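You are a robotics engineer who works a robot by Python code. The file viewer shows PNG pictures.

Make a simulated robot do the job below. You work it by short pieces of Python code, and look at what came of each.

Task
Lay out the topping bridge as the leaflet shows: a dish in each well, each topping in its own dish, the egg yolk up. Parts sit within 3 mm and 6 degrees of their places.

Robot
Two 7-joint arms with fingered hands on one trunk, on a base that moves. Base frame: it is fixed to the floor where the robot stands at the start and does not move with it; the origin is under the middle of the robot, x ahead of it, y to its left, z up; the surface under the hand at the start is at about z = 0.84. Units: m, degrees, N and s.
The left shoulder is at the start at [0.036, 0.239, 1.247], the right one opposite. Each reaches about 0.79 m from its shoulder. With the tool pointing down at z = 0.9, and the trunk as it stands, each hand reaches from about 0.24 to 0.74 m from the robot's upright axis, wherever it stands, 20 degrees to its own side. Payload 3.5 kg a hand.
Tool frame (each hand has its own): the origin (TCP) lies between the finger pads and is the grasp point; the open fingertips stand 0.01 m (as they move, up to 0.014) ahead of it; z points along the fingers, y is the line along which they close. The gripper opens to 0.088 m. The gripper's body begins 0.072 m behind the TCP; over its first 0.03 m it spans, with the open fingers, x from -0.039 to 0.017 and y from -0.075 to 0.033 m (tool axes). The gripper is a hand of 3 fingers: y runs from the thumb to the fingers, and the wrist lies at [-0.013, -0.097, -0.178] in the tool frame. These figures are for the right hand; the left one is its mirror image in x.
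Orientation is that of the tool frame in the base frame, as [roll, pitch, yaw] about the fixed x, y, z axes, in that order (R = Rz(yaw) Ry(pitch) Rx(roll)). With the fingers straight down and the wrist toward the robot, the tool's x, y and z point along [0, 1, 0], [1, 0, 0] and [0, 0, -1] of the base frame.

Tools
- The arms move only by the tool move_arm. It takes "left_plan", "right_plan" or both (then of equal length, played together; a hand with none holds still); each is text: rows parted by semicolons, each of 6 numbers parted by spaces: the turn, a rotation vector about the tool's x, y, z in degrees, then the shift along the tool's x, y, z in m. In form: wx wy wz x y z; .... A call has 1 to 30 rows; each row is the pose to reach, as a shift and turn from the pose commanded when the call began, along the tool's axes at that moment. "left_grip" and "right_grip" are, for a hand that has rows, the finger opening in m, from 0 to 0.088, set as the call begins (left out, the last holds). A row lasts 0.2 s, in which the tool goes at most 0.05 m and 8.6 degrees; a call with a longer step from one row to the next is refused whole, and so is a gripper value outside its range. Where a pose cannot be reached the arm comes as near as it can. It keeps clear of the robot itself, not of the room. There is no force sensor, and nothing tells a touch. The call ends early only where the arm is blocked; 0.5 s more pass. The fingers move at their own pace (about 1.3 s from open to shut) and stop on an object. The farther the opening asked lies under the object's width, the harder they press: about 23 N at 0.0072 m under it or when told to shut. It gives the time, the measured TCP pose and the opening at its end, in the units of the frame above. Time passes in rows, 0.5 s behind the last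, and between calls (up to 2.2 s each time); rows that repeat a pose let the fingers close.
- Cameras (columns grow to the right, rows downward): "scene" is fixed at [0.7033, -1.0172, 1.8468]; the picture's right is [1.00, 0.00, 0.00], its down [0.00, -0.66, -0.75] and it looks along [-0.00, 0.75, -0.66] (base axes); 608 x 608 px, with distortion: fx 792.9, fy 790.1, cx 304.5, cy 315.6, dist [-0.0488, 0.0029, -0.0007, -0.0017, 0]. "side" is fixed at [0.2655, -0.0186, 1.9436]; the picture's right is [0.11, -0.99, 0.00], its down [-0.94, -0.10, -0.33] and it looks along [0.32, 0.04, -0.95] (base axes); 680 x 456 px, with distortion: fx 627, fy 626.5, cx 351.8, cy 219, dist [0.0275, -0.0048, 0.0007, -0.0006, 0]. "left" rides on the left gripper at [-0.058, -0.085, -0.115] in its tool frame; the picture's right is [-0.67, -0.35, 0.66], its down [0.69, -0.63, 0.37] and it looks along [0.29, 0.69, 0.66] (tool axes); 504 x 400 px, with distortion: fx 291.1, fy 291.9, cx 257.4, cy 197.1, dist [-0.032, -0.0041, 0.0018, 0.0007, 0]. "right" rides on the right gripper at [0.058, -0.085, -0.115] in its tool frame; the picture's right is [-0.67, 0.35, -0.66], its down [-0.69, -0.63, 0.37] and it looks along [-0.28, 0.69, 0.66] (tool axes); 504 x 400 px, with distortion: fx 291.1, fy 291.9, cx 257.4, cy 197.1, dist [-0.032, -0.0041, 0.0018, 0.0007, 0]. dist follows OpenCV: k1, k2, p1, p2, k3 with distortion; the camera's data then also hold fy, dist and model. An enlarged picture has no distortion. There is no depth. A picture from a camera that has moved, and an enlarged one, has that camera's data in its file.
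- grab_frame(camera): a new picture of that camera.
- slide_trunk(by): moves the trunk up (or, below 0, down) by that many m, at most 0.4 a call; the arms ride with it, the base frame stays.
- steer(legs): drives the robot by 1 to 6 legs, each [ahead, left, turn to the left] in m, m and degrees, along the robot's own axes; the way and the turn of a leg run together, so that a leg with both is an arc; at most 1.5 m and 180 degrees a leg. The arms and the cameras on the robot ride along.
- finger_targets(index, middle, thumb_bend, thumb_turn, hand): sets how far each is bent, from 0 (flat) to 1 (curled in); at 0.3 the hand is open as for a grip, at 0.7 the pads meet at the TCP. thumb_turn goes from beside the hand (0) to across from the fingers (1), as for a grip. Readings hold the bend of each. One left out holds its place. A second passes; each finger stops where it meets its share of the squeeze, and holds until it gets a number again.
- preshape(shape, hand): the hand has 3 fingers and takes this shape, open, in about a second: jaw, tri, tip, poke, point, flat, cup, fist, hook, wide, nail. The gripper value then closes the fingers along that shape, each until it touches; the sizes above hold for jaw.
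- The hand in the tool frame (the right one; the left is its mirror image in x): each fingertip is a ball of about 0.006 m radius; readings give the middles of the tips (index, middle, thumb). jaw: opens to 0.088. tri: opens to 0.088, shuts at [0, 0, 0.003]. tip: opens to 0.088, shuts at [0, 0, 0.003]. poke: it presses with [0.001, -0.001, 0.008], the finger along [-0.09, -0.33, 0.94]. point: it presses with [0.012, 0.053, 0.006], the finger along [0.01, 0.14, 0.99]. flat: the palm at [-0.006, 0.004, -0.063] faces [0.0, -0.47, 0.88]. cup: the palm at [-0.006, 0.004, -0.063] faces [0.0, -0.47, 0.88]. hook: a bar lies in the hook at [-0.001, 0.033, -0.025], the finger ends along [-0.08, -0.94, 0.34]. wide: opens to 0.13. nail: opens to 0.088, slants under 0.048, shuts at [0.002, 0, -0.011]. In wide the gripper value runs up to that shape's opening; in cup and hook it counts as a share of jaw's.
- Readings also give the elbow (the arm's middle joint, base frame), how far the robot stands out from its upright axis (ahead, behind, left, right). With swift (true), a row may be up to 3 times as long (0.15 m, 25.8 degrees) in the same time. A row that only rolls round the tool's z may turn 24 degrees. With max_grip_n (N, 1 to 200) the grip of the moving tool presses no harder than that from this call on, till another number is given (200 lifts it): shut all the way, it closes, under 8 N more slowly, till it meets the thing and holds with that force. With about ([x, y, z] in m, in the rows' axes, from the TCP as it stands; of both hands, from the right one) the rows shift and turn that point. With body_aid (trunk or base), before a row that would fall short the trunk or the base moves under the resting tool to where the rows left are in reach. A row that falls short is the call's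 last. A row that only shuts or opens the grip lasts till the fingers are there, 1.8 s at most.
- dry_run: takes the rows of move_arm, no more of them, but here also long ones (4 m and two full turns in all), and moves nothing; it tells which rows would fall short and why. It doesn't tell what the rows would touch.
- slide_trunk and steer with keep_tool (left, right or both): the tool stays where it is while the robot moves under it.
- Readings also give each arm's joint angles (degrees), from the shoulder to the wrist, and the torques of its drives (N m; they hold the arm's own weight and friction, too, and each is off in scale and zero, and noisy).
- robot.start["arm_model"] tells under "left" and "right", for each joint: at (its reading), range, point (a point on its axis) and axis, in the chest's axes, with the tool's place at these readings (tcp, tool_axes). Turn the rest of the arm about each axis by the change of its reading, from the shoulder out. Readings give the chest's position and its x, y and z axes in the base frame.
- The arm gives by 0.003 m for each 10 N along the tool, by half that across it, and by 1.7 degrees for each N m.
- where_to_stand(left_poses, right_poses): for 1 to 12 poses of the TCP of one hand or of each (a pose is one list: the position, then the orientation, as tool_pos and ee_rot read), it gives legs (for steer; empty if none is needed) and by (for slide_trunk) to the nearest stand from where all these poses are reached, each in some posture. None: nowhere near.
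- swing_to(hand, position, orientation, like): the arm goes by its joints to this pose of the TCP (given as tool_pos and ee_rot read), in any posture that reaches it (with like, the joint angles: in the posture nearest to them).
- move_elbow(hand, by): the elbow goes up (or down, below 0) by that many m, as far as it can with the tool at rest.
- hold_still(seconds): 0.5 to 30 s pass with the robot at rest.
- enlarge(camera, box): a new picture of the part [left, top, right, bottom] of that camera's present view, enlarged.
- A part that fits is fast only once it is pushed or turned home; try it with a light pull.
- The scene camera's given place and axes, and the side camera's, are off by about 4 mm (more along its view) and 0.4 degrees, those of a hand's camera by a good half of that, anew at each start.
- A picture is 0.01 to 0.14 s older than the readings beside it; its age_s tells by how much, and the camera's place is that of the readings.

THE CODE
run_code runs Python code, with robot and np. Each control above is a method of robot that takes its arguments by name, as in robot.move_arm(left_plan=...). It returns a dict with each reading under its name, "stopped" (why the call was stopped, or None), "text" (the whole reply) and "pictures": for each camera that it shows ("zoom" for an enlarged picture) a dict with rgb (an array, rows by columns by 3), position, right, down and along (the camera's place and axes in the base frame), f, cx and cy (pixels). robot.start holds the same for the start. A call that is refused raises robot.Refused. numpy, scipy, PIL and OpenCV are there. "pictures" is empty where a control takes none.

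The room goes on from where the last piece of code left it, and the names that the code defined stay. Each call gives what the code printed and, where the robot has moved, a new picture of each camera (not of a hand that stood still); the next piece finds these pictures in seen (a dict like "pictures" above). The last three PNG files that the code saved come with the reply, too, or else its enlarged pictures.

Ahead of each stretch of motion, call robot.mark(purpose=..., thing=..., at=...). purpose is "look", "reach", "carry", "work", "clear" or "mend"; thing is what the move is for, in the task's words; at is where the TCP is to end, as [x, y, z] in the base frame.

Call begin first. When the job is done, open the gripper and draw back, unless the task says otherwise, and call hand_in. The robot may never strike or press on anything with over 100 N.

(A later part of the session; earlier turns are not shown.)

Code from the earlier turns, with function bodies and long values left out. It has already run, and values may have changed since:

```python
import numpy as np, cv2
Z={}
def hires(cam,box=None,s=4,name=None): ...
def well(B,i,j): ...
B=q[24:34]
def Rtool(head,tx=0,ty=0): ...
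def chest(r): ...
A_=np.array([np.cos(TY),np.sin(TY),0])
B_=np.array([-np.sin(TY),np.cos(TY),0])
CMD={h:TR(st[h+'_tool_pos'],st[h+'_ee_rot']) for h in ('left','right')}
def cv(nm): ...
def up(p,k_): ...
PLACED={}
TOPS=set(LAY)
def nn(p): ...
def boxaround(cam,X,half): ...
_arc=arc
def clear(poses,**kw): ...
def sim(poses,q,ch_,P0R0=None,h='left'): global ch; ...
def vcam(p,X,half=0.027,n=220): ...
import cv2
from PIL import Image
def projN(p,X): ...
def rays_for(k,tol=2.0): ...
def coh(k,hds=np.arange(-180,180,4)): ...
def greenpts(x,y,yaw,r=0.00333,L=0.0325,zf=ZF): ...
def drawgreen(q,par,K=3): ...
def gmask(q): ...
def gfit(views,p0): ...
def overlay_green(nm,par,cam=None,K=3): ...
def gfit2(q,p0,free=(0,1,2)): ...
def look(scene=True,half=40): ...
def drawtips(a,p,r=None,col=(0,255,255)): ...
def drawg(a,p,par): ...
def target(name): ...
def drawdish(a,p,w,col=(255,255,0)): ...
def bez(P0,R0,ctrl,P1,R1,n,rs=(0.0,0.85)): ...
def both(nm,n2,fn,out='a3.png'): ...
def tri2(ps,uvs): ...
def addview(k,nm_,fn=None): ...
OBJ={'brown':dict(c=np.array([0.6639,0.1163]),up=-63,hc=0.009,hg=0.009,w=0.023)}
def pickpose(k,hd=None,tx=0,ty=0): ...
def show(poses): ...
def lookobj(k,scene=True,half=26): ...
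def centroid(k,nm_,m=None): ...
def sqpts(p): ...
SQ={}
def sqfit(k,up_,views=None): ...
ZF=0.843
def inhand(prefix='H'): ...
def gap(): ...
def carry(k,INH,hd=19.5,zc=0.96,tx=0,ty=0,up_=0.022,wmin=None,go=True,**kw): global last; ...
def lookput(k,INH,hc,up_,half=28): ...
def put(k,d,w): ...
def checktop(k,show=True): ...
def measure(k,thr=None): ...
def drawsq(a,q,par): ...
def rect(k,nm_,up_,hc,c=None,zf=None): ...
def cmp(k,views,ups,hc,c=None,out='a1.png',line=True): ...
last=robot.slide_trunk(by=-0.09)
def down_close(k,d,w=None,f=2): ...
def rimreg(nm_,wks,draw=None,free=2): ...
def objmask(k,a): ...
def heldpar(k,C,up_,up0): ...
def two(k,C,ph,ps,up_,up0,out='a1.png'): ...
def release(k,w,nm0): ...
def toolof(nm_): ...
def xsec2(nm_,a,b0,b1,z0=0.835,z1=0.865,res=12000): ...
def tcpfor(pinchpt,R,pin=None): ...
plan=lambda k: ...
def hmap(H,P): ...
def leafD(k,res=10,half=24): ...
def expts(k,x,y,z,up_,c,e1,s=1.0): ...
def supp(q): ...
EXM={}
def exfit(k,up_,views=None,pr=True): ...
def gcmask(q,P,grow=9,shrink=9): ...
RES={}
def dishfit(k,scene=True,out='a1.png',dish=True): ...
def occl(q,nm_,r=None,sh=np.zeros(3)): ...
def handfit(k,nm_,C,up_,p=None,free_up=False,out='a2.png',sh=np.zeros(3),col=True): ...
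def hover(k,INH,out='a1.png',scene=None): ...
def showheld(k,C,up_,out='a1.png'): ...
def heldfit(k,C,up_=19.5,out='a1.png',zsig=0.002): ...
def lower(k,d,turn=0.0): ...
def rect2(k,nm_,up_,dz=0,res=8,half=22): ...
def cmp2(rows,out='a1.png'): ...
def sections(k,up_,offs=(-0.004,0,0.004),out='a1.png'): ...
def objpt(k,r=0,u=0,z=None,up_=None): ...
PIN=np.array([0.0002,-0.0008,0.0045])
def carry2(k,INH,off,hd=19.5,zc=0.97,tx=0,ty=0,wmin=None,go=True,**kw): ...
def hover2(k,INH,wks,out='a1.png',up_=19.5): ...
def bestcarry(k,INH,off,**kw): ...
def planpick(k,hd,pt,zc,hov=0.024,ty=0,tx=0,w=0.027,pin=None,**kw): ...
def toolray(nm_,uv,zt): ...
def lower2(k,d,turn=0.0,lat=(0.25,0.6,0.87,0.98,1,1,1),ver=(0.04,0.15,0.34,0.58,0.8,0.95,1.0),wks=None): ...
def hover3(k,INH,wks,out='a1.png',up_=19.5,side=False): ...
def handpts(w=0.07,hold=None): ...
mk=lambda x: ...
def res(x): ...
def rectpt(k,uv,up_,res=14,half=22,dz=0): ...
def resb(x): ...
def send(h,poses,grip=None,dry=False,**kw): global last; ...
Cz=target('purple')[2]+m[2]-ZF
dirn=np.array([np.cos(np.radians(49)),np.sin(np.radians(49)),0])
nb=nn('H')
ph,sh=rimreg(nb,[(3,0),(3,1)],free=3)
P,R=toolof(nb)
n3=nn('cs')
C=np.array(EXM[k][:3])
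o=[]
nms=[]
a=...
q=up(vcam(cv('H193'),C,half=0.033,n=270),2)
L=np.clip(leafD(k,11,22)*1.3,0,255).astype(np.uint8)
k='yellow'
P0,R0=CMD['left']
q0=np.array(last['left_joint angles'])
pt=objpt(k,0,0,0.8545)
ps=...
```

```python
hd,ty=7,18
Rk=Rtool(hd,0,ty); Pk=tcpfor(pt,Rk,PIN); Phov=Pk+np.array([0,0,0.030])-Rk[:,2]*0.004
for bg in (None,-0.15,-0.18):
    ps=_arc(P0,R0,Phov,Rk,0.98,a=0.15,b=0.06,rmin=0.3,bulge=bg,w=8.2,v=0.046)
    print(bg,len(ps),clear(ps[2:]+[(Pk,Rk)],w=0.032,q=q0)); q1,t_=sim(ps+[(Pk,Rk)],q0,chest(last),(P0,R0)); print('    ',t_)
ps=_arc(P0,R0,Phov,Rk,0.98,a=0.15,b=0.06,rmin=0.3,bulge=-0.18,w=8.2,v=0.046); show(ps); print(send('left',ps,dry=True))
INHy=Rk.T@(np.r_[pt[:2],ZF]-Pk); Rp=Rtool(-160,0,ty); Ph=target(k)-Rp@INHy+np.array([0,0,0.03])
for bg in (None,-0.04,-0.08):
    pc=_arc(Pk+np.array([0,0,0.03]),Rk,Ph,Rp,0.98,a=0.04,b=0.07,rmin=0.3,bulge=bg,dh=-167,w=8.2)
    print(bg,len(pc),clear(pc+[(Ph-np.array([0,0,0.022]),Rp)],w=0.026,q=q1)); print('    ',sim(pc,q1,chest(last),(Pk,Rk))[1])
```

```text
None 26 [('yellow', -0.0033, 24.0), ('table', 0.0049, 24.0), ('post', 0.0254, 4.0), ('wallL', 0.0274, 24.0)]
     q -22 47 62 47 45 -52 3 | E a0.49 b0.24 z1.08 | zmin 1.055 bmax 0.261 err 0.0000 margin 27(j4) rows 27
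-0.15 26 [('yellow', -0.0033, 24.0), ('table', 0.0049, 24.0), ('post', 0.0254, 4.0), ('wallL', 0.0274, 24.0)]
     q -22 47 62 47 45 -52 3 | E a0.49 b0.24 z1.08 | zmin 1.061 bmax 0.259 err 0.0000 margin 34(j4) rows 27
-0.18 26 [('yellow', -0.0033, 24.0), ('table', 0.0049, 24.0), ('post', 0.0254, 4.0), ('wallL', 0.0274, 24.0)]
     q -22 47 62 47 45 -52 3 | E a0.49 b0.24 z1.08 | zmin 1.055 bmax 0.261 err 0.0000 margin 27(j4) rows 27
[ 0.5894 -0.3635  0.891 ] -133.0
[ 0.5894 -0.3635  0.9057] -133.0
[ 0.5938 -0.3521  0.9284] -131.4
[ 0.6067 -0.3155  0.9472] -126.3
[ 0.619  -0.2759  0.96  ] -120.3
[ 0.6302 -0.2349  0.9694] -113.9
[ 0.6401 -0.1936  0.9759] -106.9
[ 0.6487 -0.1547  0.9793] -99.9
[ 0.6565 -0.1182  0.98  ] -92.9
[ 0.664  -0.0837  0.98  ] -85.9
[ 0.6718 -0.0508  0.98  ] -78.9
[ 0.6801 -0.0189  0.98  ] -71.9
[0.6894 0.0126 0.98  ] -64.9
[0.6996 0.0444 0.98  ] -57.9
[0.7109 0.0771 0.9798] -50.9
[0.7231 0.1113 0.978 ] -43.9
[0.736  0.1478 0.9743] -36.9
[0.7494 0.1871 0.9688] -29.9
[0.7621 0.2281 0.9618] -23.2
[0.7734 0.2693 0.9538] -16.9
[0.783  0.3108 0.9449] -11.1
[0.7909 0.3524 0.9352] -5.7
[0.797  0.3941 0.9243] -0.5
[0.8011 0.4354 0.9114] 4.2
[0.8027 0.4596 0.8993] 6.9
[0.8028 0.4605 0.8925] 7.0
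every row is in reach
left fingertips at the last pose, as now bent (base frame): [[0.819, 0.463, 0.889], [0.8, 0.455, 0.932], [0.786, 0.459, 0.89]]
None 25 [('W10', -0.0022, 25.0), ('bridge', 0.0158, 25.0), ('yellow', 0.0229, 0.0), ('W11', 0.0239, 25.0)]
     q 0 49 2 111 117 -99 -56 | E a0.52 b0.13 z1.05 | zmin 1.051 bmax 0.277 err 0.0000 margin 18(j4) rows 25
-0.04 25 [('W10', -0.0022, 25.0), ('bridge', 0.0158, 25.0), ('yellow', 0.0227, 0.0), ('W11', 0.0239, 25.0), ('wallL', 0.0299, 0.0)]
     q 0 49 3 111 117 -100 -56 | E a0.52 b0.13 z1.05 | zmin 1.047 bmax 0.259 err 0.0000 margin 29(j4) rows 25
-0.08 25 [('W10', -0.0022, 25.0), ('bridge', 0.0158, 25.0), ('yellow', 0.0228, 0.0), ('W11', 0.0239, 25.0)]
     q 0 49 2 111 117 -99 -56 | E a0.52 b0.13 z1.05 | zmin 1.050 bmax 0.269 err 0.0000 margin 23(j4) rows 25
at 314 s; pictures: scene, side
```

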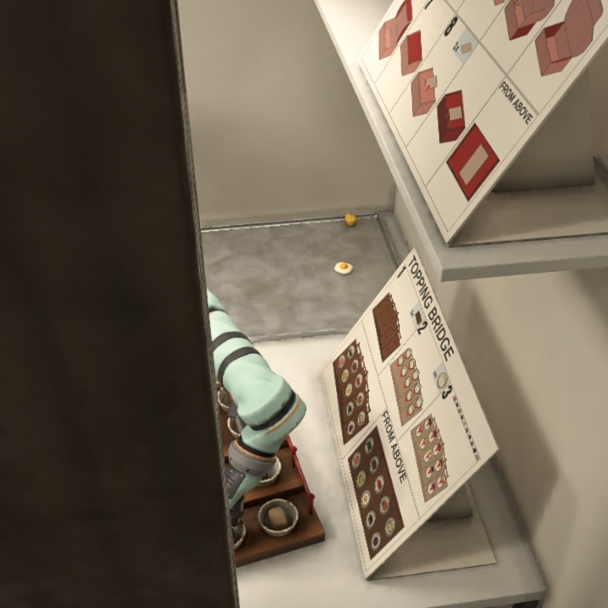

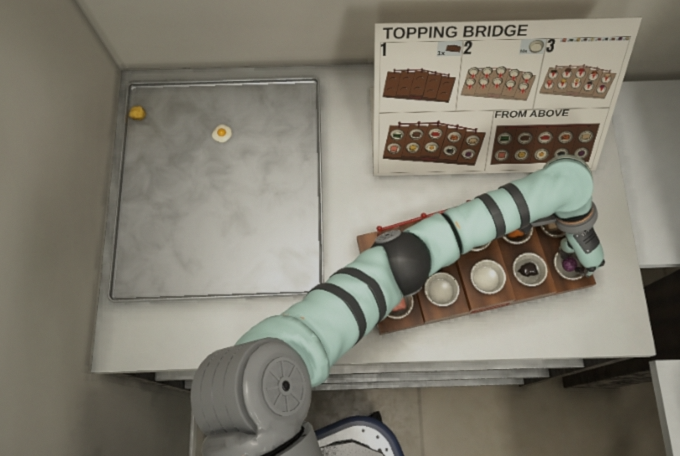

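```python
P0,R0=CMD['left']
robot.mark(purpose='clear',thing='purple topping',at=[float(x) for x in P0+np.array([0,0,0.026])])
send('left',[(P0+np.array([0,0,z]),R0) for z in (0.004,0.014,0.026)])
nm=nn('H'); hires('left',[200,100,500,400],4,nm); ph,sh=rimreg(nm,[(4,0),(3,0)],free=3)
X,u_=handfit('purple',nm,np.r_[target('purple')[:2],Cz],19.5,p=ph,sh=sh,col=False,out='a2.png'); print('purple from well',(X[:2]-well(B,4,0)[:2])*1000)
```

```text
t 315.4 stopped None pos [ 0.5873 -0.3631  0.9114] rot [-179.9, -2.8, -42.9] w 0.0192
  q [47.4, 30.1, -6.5, 51.3, 95.7, -98.6, -43.6] elbow a0.490 b-0.121 z1.088 chest [0.0585, 0.0267, 1.2452]
  err mm [-2.1457  0.3586  1.221 ] deg [0.2094 0.0783 0.1051] tips [[-0.0002, 0.0157, 0.0041], [0.0069, -0.0033, -0.0391], [-0.0004, -0.0167, 0.0033]]
rimreg H221 133 shift mm [ 0.31 -0.96 -0.12] mad 0.11
purple H221 at [ 0.5882 -0.3633  0.8712] up 19.5 in tool [-1.2  1.  39.9] n 45 rms 1.0
purple from well [-0.4497 -0.9628]
at 315 s; pictures: scene, left, side, a2.png
```

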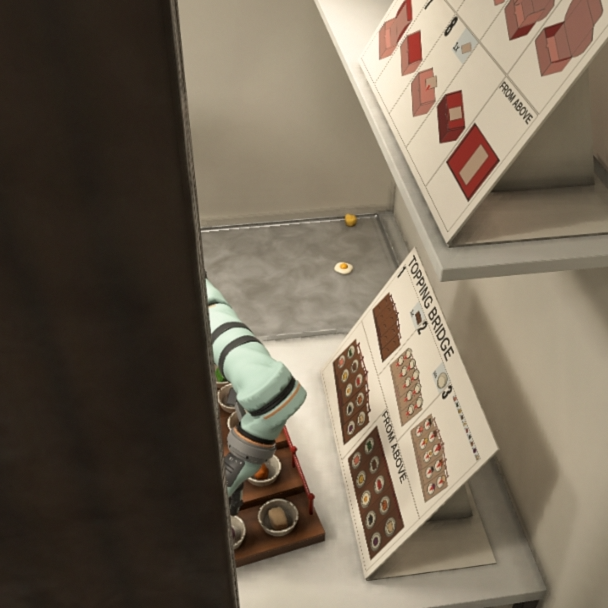

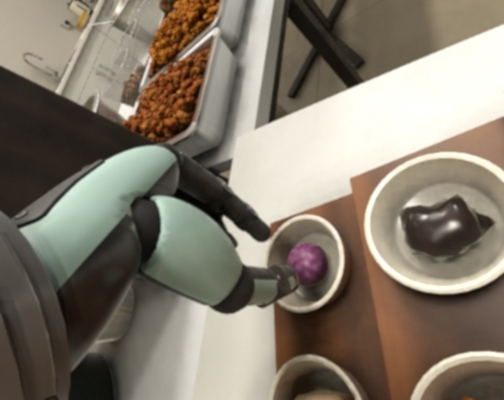

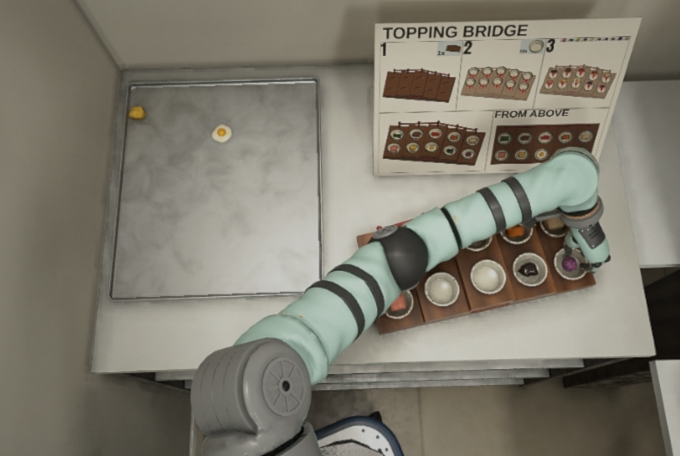

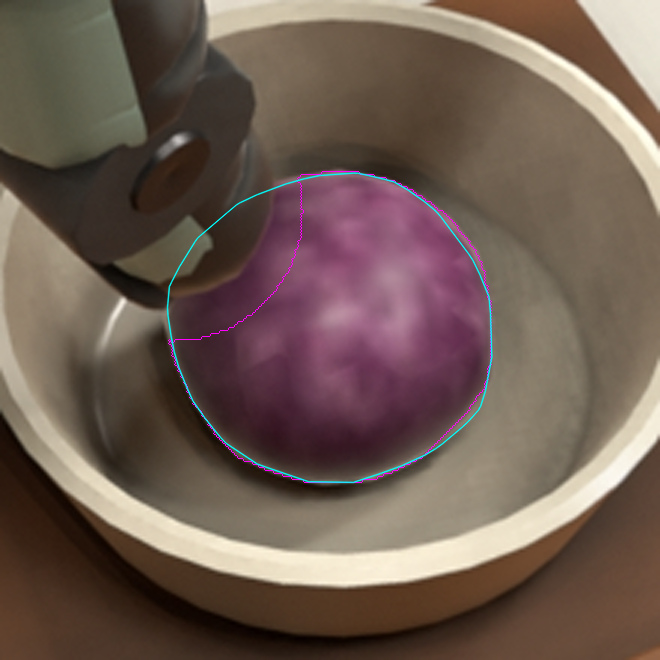

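```python
P0,R0=CMD['left']; q0=np.array(last['left_joint angles'])
ps=_arc(P0,R0,Phov,Rk,0.98,a=0.07,b=0.06,rmin=0.3,bulge=-0.18,w=8.2,v=0.046)
print(len(ps),clear(ps+[(Pk,Rk)],w=0.034,q=q0)); q1,t_=sim(ps+[(Pk,Rk)],q0,chest(last),(P0,R0)); print('    ',t_)
robot.mark(purpose='reach',thing='yellow topping',at=[float(x) for x in Pk])
send('left',ps,grip=0.034)
nm=nn('H'); hires('left',[205,165,375,335],5,nm); print(nm)
X,u_=handfit('yellow',nm,np.array(EXM['yellow'][:3]),186.4,col=False)
Image.fromarray(Z[nm]['rgb']).save('a3.png')
dishfit('purple'); dishfit('orange')
```

```text
25 [('yellow', -0.0023, 25.0), ('table', 0.0049, 25.0), ('post', 0.0177, 4.7), ('rail', 0.0271, 4.7), ('wallL', 0.0274, 25.0), ('W40', 0.0279, 0.0)]
     q -22 47 62 47 45 -52 4 | E a0.49 b0.24 z1.08 | zmin 1.058 bmax 0.264 err 0.0000 margin 27(j4) rows 26
t 321.4 stopped None pos [0.8026 0.4617 0.8925] rot [179.9, -17.7, 96.8] w 0.0317
  q [-25.5, 47.0, 65.4, 55.5, 47.9, -60.9, 7.8] elbow a0.476 b0.254 z1.084 chest [0.0572, 0.0293, 1.2451]
  err mm [-0.186   1.2332 -0.0222] deg [-0.2864 -0.1305 -0.2307] tips [[-0.0002, 0.0226, 0.0034], [0.0069, -0.0033, -0.0391], [0.0003, -0.0232, 0.0033]]
H222
yellow H222 at [0.8013 0.4637 0.8536] up 186.4 in tool [-9.4 -0.8 37.8] n 52 rms 2.1
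dish (4, 0) side: off mm [-0.9532 -0.9786] R 0.02897 72
purple from dish [0.5 0.2] from well [-0.4 -0.8] turn -1.0 rms 1.4
dish (3, 1) side: off mm [-0.453   0.9793] R 0.02896 72
orange from dish [-2.7 -0.7] from well [-3.1  0.3] turn -7.2 rms 2.2
at 321 s; pictures: scene, left, side, a2.png, a3.png, a1.png
```

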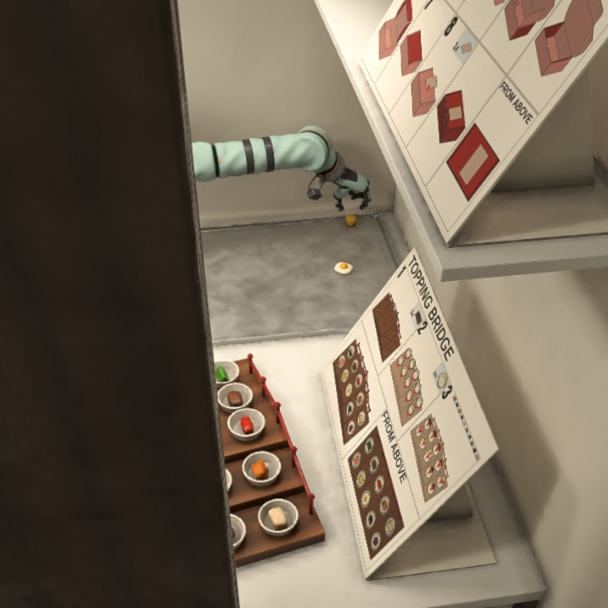

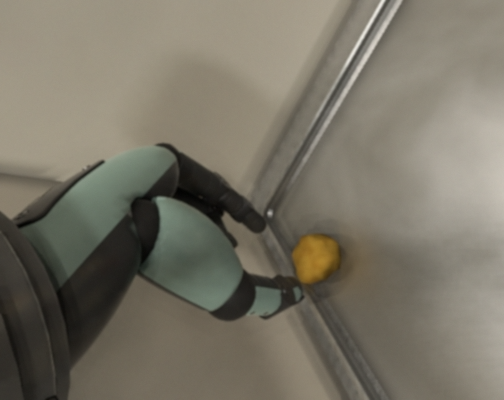

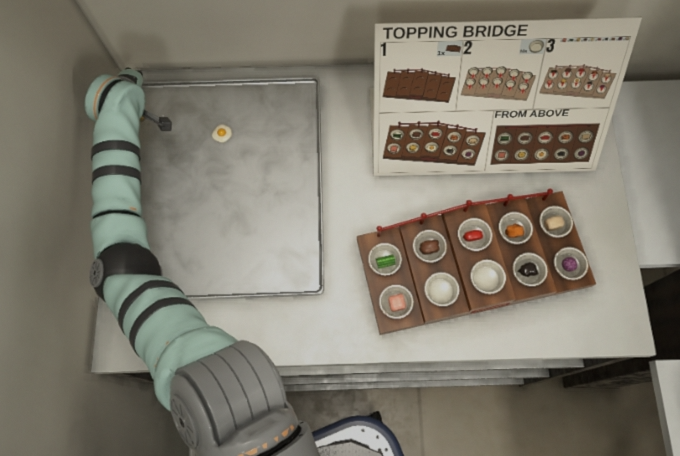

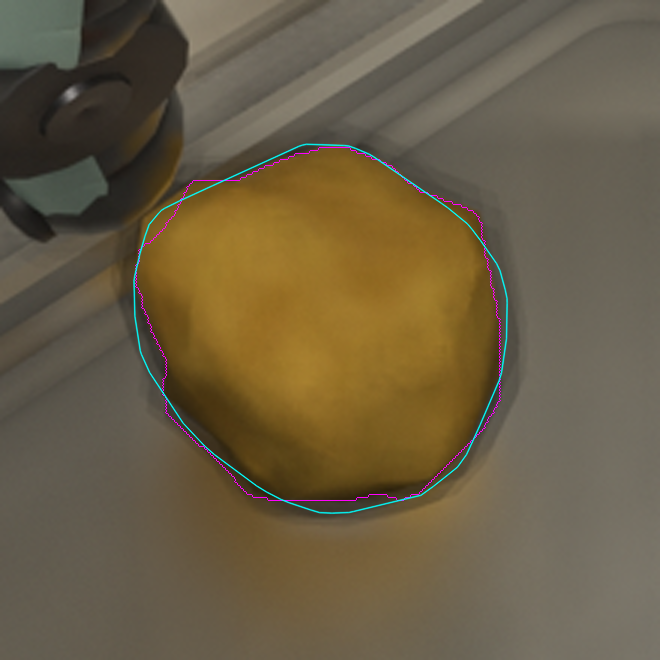

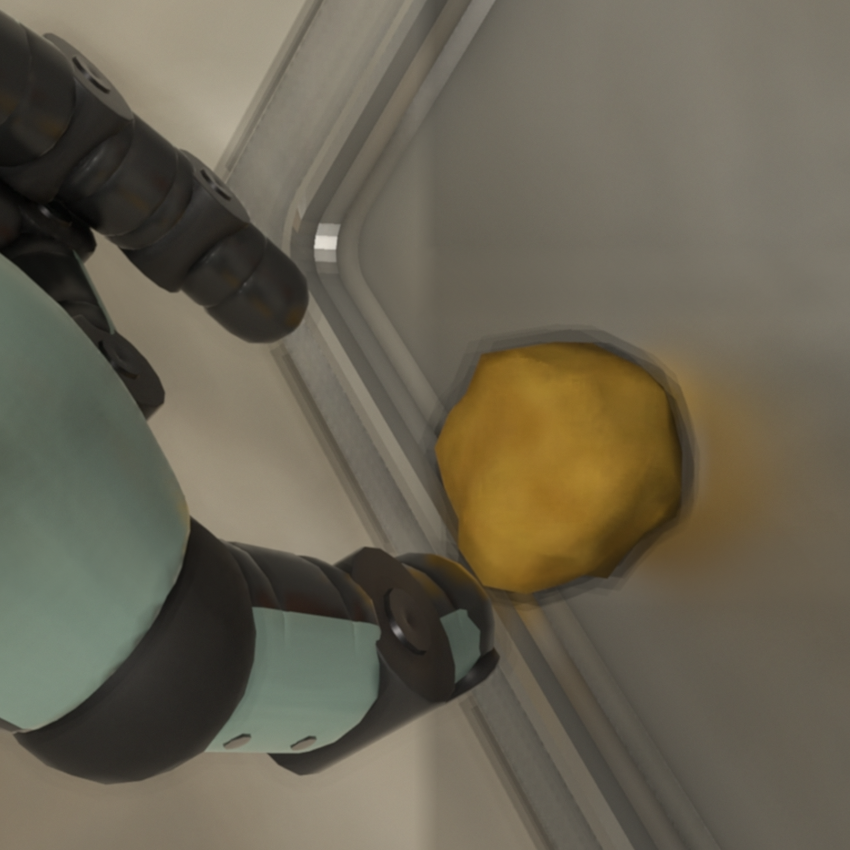

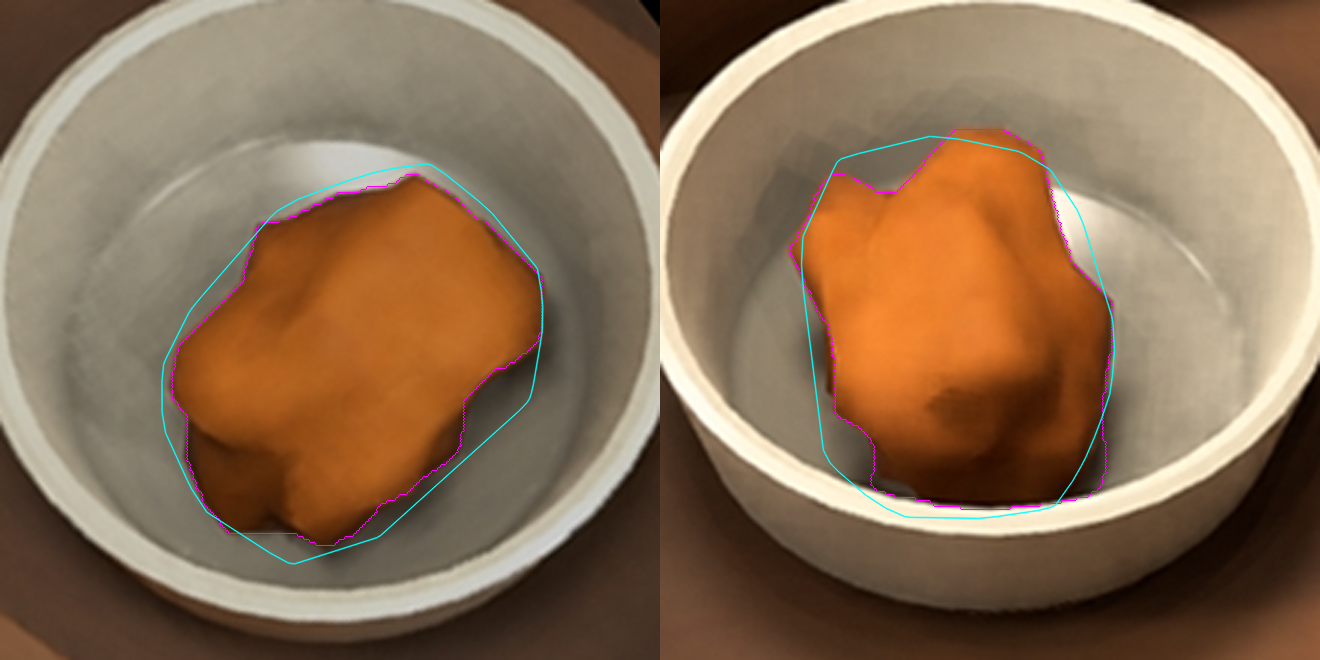

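```python
def indish(k,views,x=None,res=12,dz=0):
    Ex=EXM[k].copy(); x=RES[k] if x is None else x; EXM[k]=np.r_[x[:2],target(k)[2]+Ex[2]-ZF,19.5,Ex[4:]]
    try: o=[np.clip(leafD(k,res,22)*1.3,0,255).astype(np.uint8)]+[rect2(k,v,19.5,res=res,dz=dz) for v in views]
    finally: EXM[k]=Ex
    return np.hstack(o)
cs=[n for n in Z if n.startswith('cs')][-1]; sc=[n for n in Z if n.startswith('sc')][-1]; print(cs,sc)
Image.fromarray(indish('orange',[cs,sc],x=np.array(well(B,3,1))[:2])).save('a1.png')
C=target('orange')+np.array([0,0,0.007])
a=[up(vcam(cv(n),C+np.array([0,0,dz]),half=0.03,n=240),2)['rgb'] for n,dz in (('sc202',0.0316),('sc205',0.0085),('sc207',0),(sc,0))]
Image.fromarray(np.hstack(a)).save('a2.png')
```

```text
cs226 sc227
at 321 s; pictures: a1.png, a2.png
```

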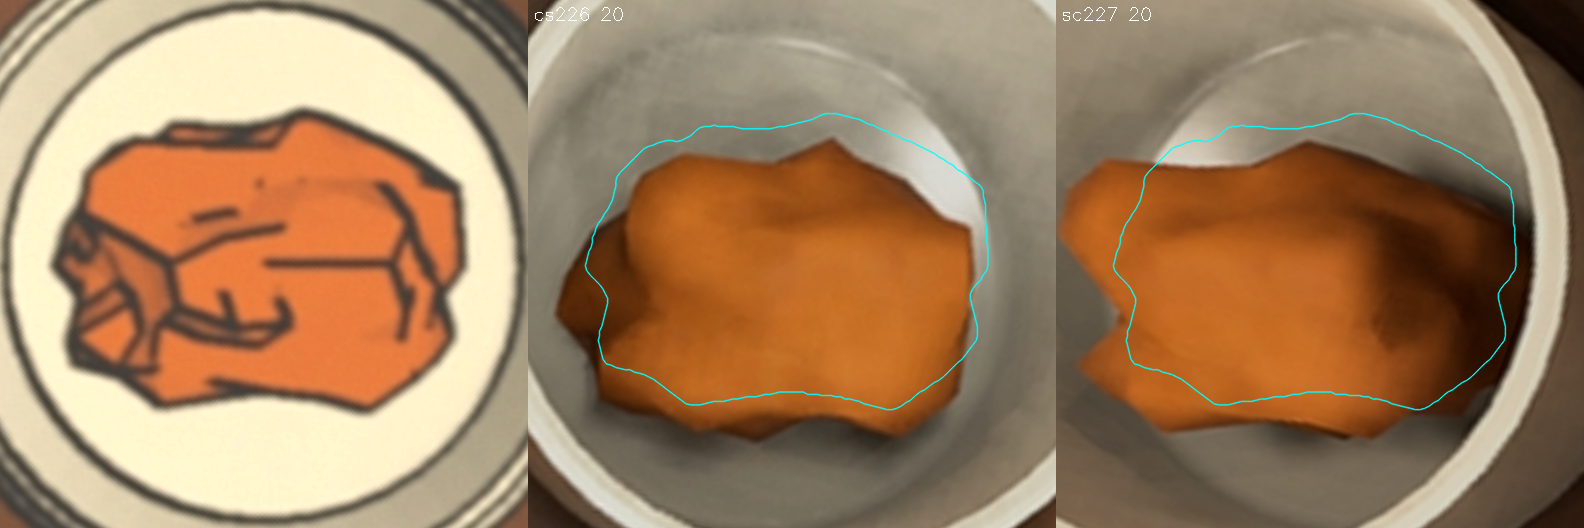

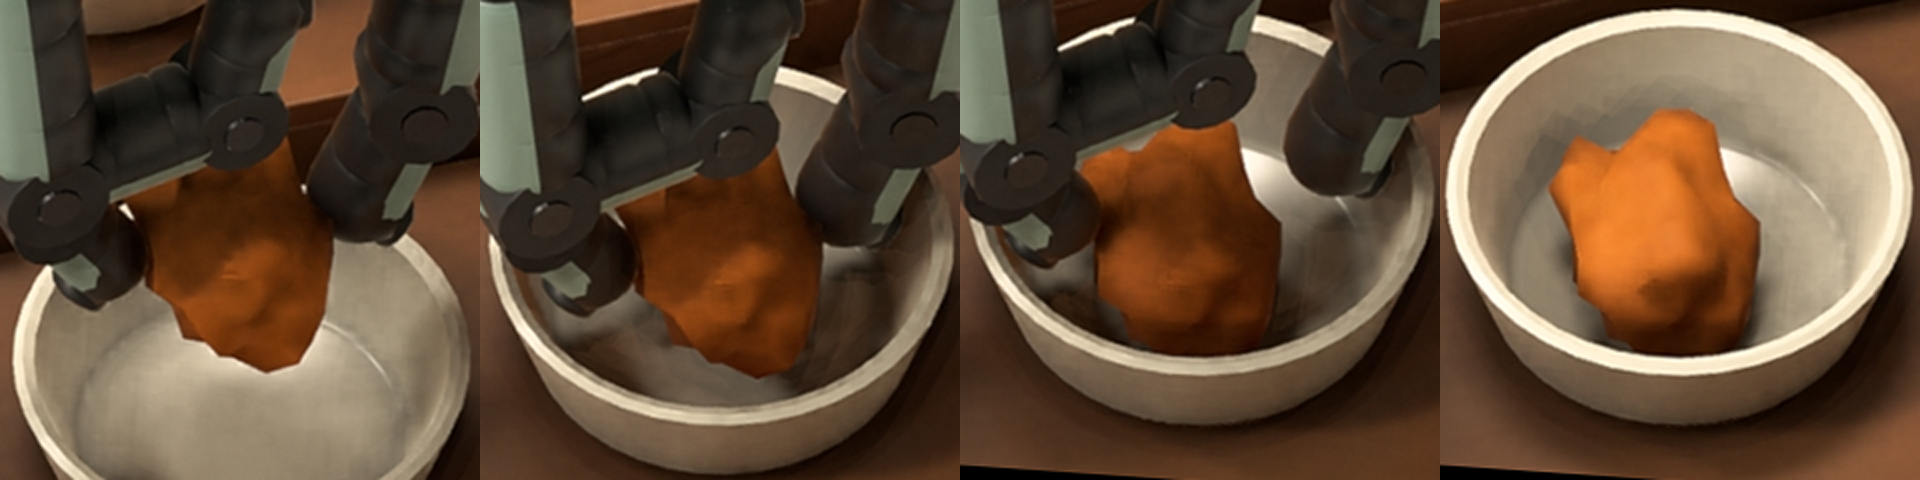

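```python
k='yellow'; P,R=toolof('H222'); P0,R0=CMD['left']
ptk=np.r_[X[:2],0.854]+0.0003*np.array([np.sin(np.radians(186.4)),-np.cos(np.radians(186.4)),0])
Pk=tcpfor(ptk,R,np.array([0.0002,-0.0005,0.0048])); d=Pk-P; d[2]=Pk[2]-P0[2]; print(P,P0,Pk,d)
send('left',[(P0+np.r_[d[:2]*min(1,s*1.6),d[2]*s],R0) for s in (0.25,0.62,0.9,1.0)])
n_a=inhand(); print(n_a,gap())
X2,u_=handfit(k,n_a,np.array(EXM[k][:3]),186.4,col=False,free_up=True)
n2=nn('sc'); hires('scene',boxaround('scene',EXM[k][:3],22),6,n2); Image.fromarray(up(vcam(cv(n2),EXM[k][:3],half=0.032),3)['rgb']).save('a1.png'); Image.fromarray(Z[n_a]['rgb']).save('a3.png')
```

```text
[0.8025 0.4612 0.8924] [0.8028 0.4605 0.8925] [0.802  0.4625 0.8585] [-0.0005  0.0012 -0.034 ]
t 322.5 stopped None pos [0.8033 0.4617 0.8582] rot [179.9, -17.7, 96.8] w 0.0317
  q [-22.8, 47.1, 62.9, 48.5, 45.9, -53.5, 3.9] elbow a0.486 b0.244 z1.077 chest [0.0572, 0.0292, 1.2451]
  err mm [ 1.0117  0.0296 -0.3067] deg [-0.2864 -0.1305 -0.2307] tips [[-0.0002, 0.0226, 0.0034], [0.0069, -0.0033, -0.0391], [0.0003, -0.0232, 0.0033]]
H228 0.0338
yellow H228 at [0.8012 0.4636 0.8536] up 186.3 in tool [ 1.1 -0.9  5.4] n 39 rms 1.5
at 323 s; pictures: scene, left, side, a2.png, a1.png, a3.png
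```

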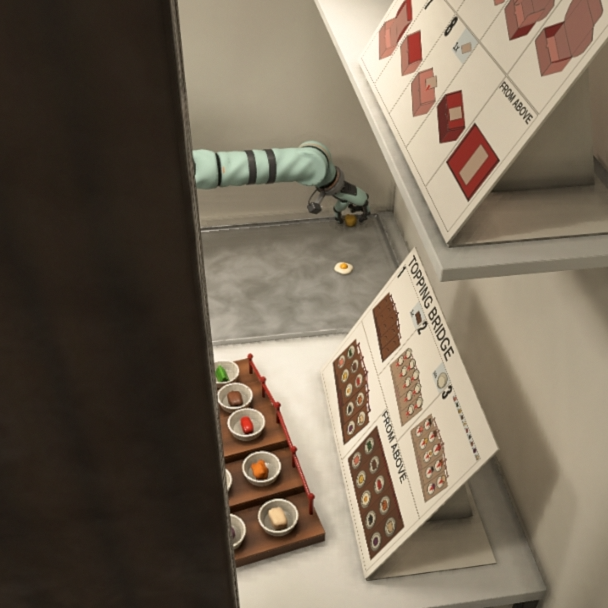

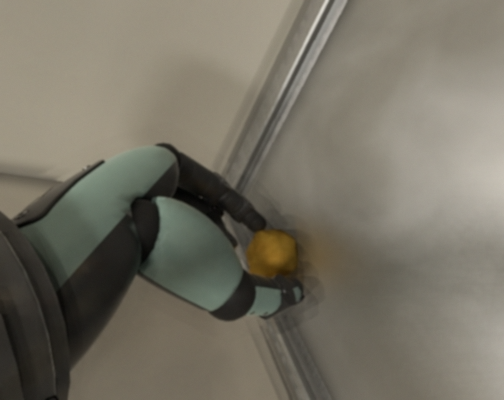

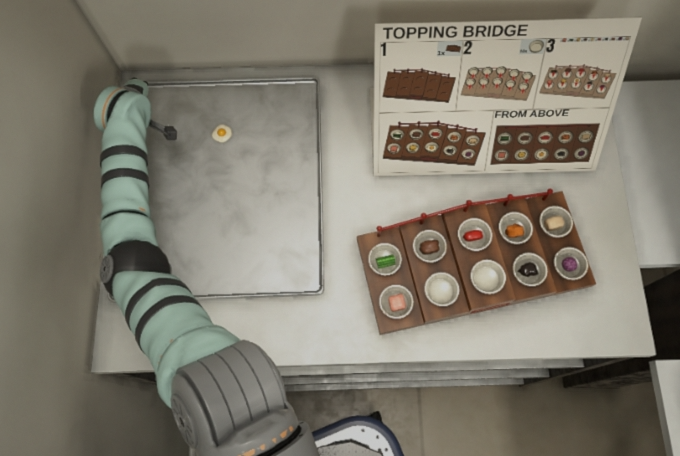

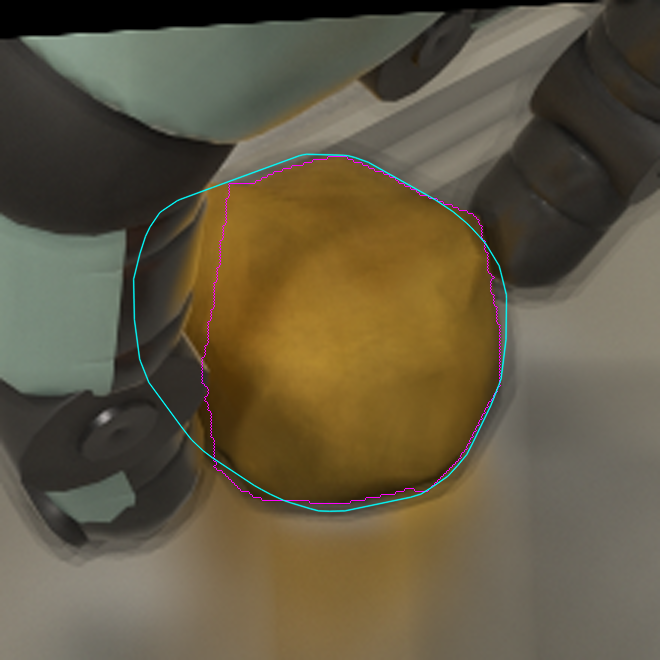

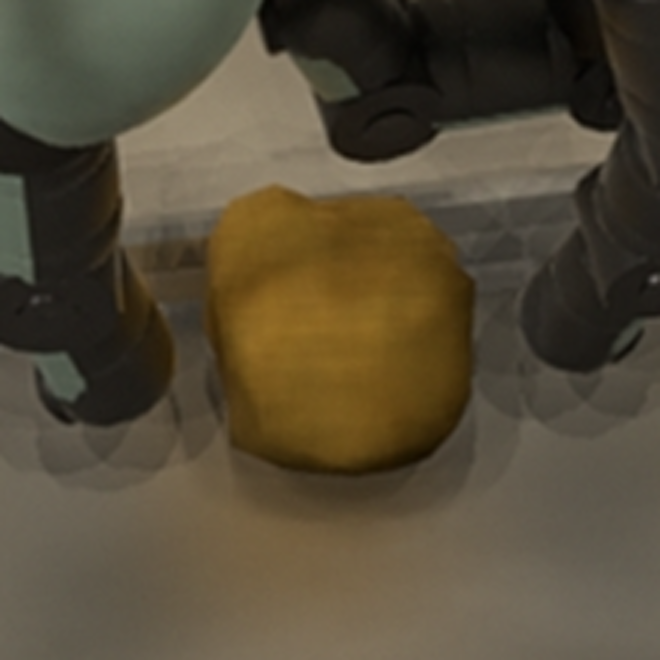

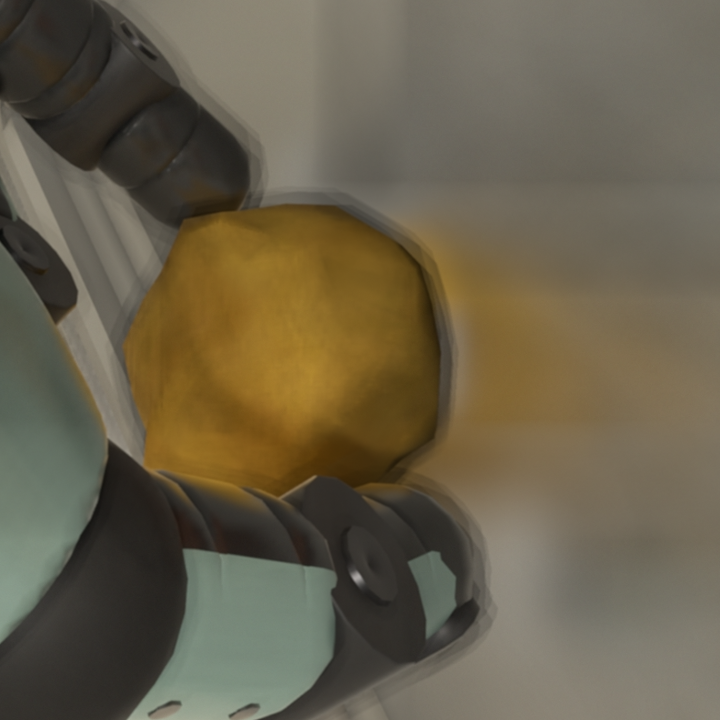

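```python
send('left',[CMD['left']],grip=0.0,max_grip_n=2); print('gap',gap()); n_b=inhand()
Image.fromarray(np.hstack([Z[n_a]['rgb'],Z[n_b]['rgb']])).save('a3.png')
X3,u3=handfit(k,n_b,np.array(EXM[k][:3]),186.4,col=False,free_up=True)
n4=nn('sc'); hires('scene',boxaround('scene',EXM[k][:3],22),6,n4); Image.fromarray(np.hstack([up(vcam(cv(n),EXM[k][:3],half=0.032),3)['rgb'] for n in (n2,n4)])).save('a1.png')
```

```text
t 323.6 stopped None pos [0.8032 0.4619 0.8583] rot [179.9, -17.7, 96.8] w 0.0211
  q [-22.8, 47.1, 62.9, 48.5, 45.9, -53.6, 3.9] elbow a0.486 b0.244 z1.077 chest [0.0573, 0.0293, 1.2451]
  err mm [ 0.9117  0.2296 -0.2067] deg [-0.2864 -0.1305 -0.2307] tips [[0.0002, 0.015, 0.0039], [0.0061, -0.0028, -0.0415], [0.0003, -0.0188, 0.0022]]
gap 0.0218
yellow H230 at [0.8003 0.4644 0.8536] up 185.2 in tool [ 1.7 -1.6  5.7] n 38 rms 1.6
at 324 s; pictures: scene, left, side, a3.png, a2.png, a1.png
```

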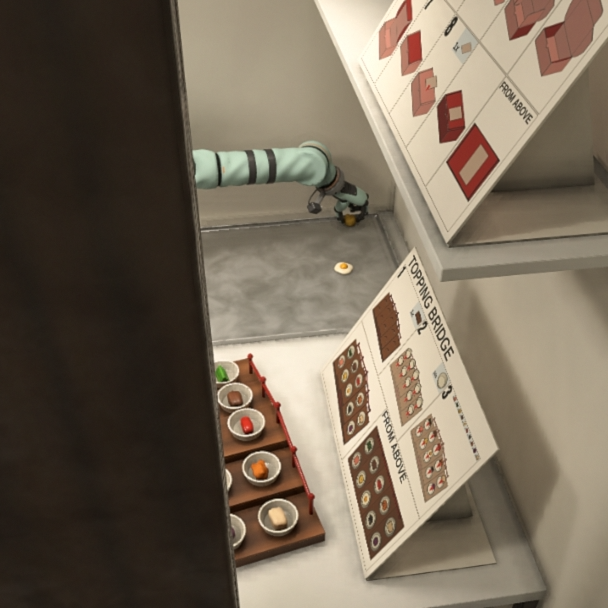

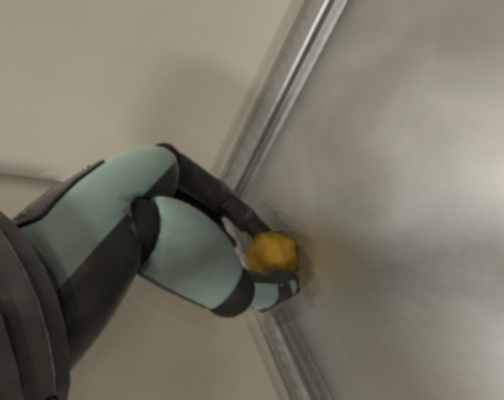

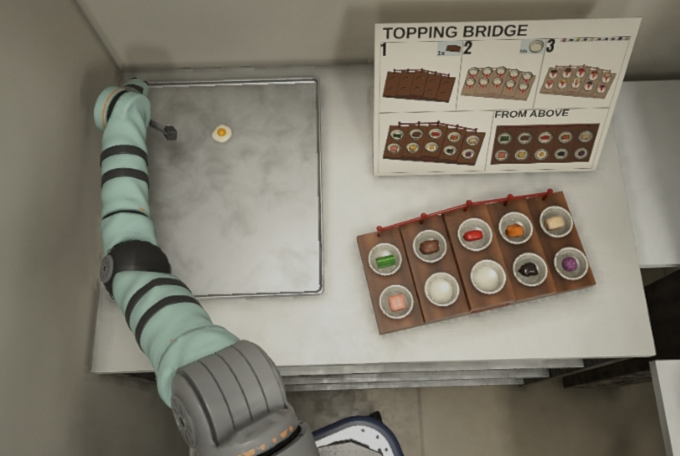

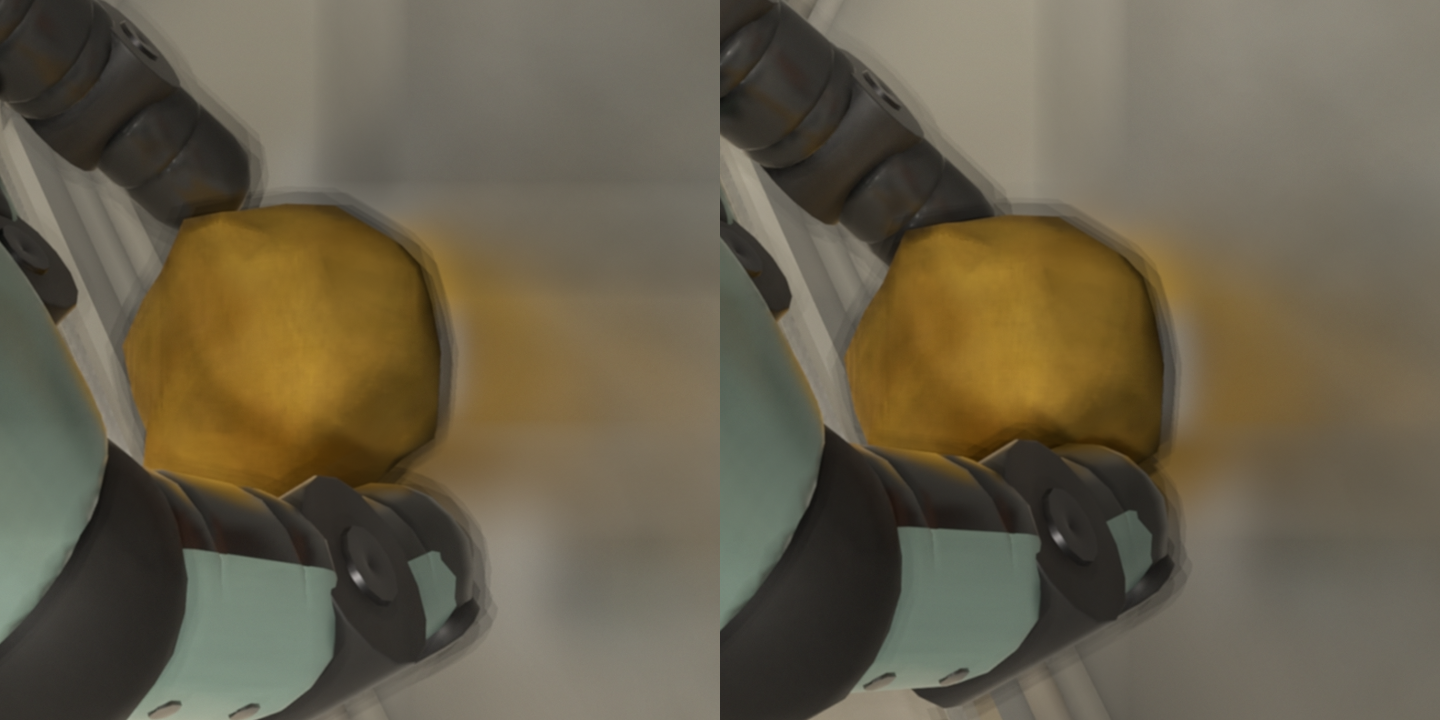

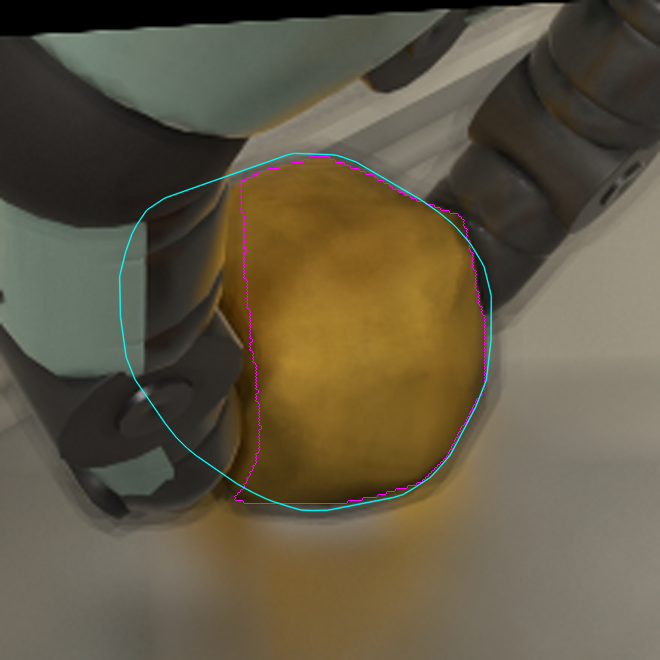

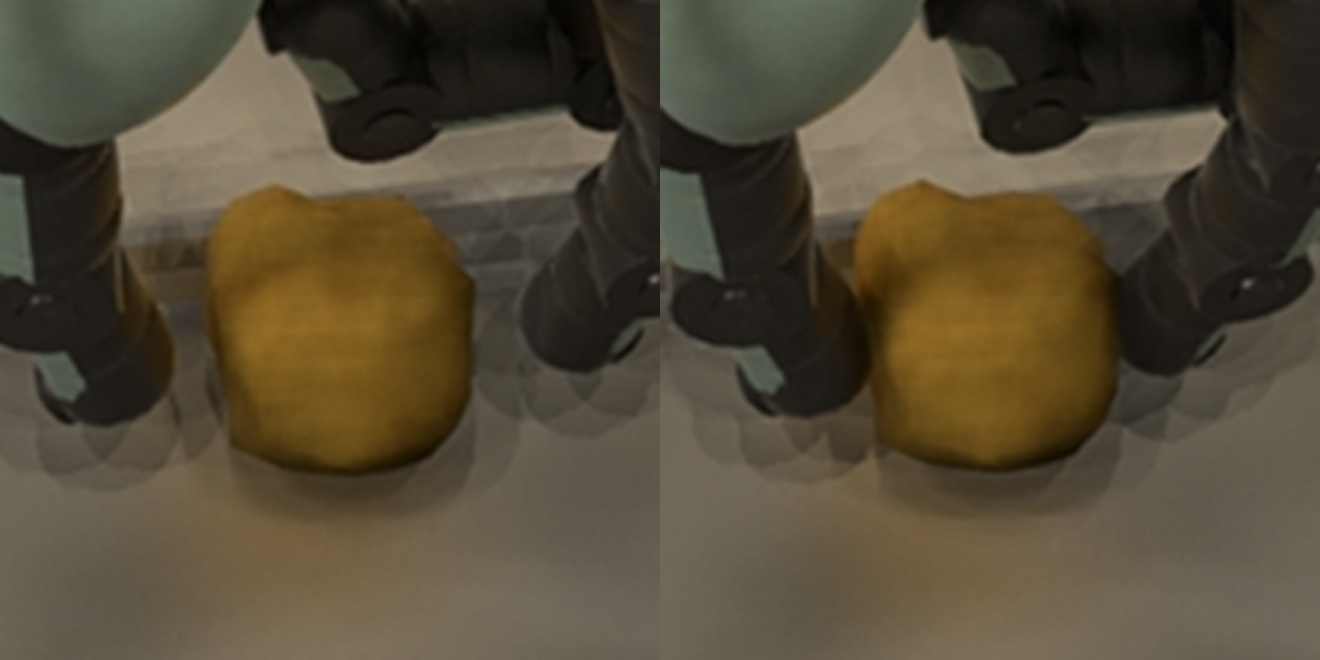

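```python
P0,R0=CMD['left']; q0=np.array(last['left_joint angles']); TOPS.discard(k); Pt,Rt=toolof(n_b)
INH=np.array([0.0016,-0.0017,0.0056])+Rt.T@np.array([0,0,-(EXM[k][2]-ZF)]); print(INH)
Rp=Rtool(-159,0,18); Ph=target(k)-Rp@INH+np.array([0,0,0.026])
pre=[(P0+np.array([0,-y,z]),R0) for y,z in ((0,0.004),(0.001,0.012),(0.003,0.02))]
ps=_arc(pre[-1][0],R0,Ph,Rp,0.975,a=0.04,b=0.07,rmin=0.3,bulge=-0.05,dh=-166,w=8.2)
print(len(ps),clear(pre+ps+[(Ph-np.array([0,0,0.019]),Rp)],w=0.026,q=q0,hold='top')); print(sim(pre+ps,q0,chest(last),(P0,R0))[1])
cl=clear(pre+ps,w=0.026,q=q0,hold='top'); assert min([d for n_,d,_ in cl if n_ in('post','rail','leaflet','wallL')]+[1])>0.015
robot.mark(purpose='carry',thing='yellow topping',at=[float(x) for x in target(k)-Rp@INH+np.array([0,0,0.007])])
g0=gap(); send('left',pre); print('gap',g0,gap())
if gap()>0.0195:
    send('left',ps); print('gap',gap()); n_d=inhand()
    Image.fromarray(np.hstack([Z[n_b]['rgb'],Z[n_d]['rgb']])).save('a3.png')
```

```text
[-0.0016 -0.0017  0.0156]
25 [('W10', -0.01, 28.0), ('table', 0.0022, 0.0), ('bridge', 0.008, 28.0), ('W11', 0.0243, 28.0), ('wallL', 0.0271, 0.0)]
q 0 48 3 111 115 -99 -56 | E a0.52 b0.13 z1.04 | zmin 1.044 bmax 0.260 err 0.0000 margin 28(j4) rows 28
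t 324.6 stopped None pos [0.8028 0.4589 0.8792] rot [179.9, -17.7, 96.8] w 0.0212
  q [-24.5, 46.6, 64.1, 53.7, 46.7, -58.5, 7.2] elbow a0.477 b0.248 z1.080 chest [0.0571, 0.0292, 1.2451]
  err mm [0.5117 0.2296 0.6933] deg [-0.2864 -0.1305 -0.2307] tips [[0.0002, 0.015, 0.0039], [0.0073, -0.0027, -0.0424], [0.0003, -0.0188, 0.0022]]
gap 0.0218 0.0218
t 330.6 stopped None pos [ 0.5091 -0.1384  0.9233] rot [180.0, -17.9, -69.0] w 0.0209
  q [-0.7, 49.3, 3.3, 113.2, 116.3, -98.9, -55.9] elbow a0.522 b0.133 z1.047 chest [0.0586, 0.0274, 1.2449]
  err mm [0.5666 0.9796 0.9719] deg [ 0.0934  0.0358 -0.    ] tips [[0.0002, 0.015, 0.0039], [0.0073, -0.0027, -0.0424], [0.0003, -0.0188, 0.0022]]
gap 0.0218
at 331 s; pictures: scene, left, side, a3.png
```

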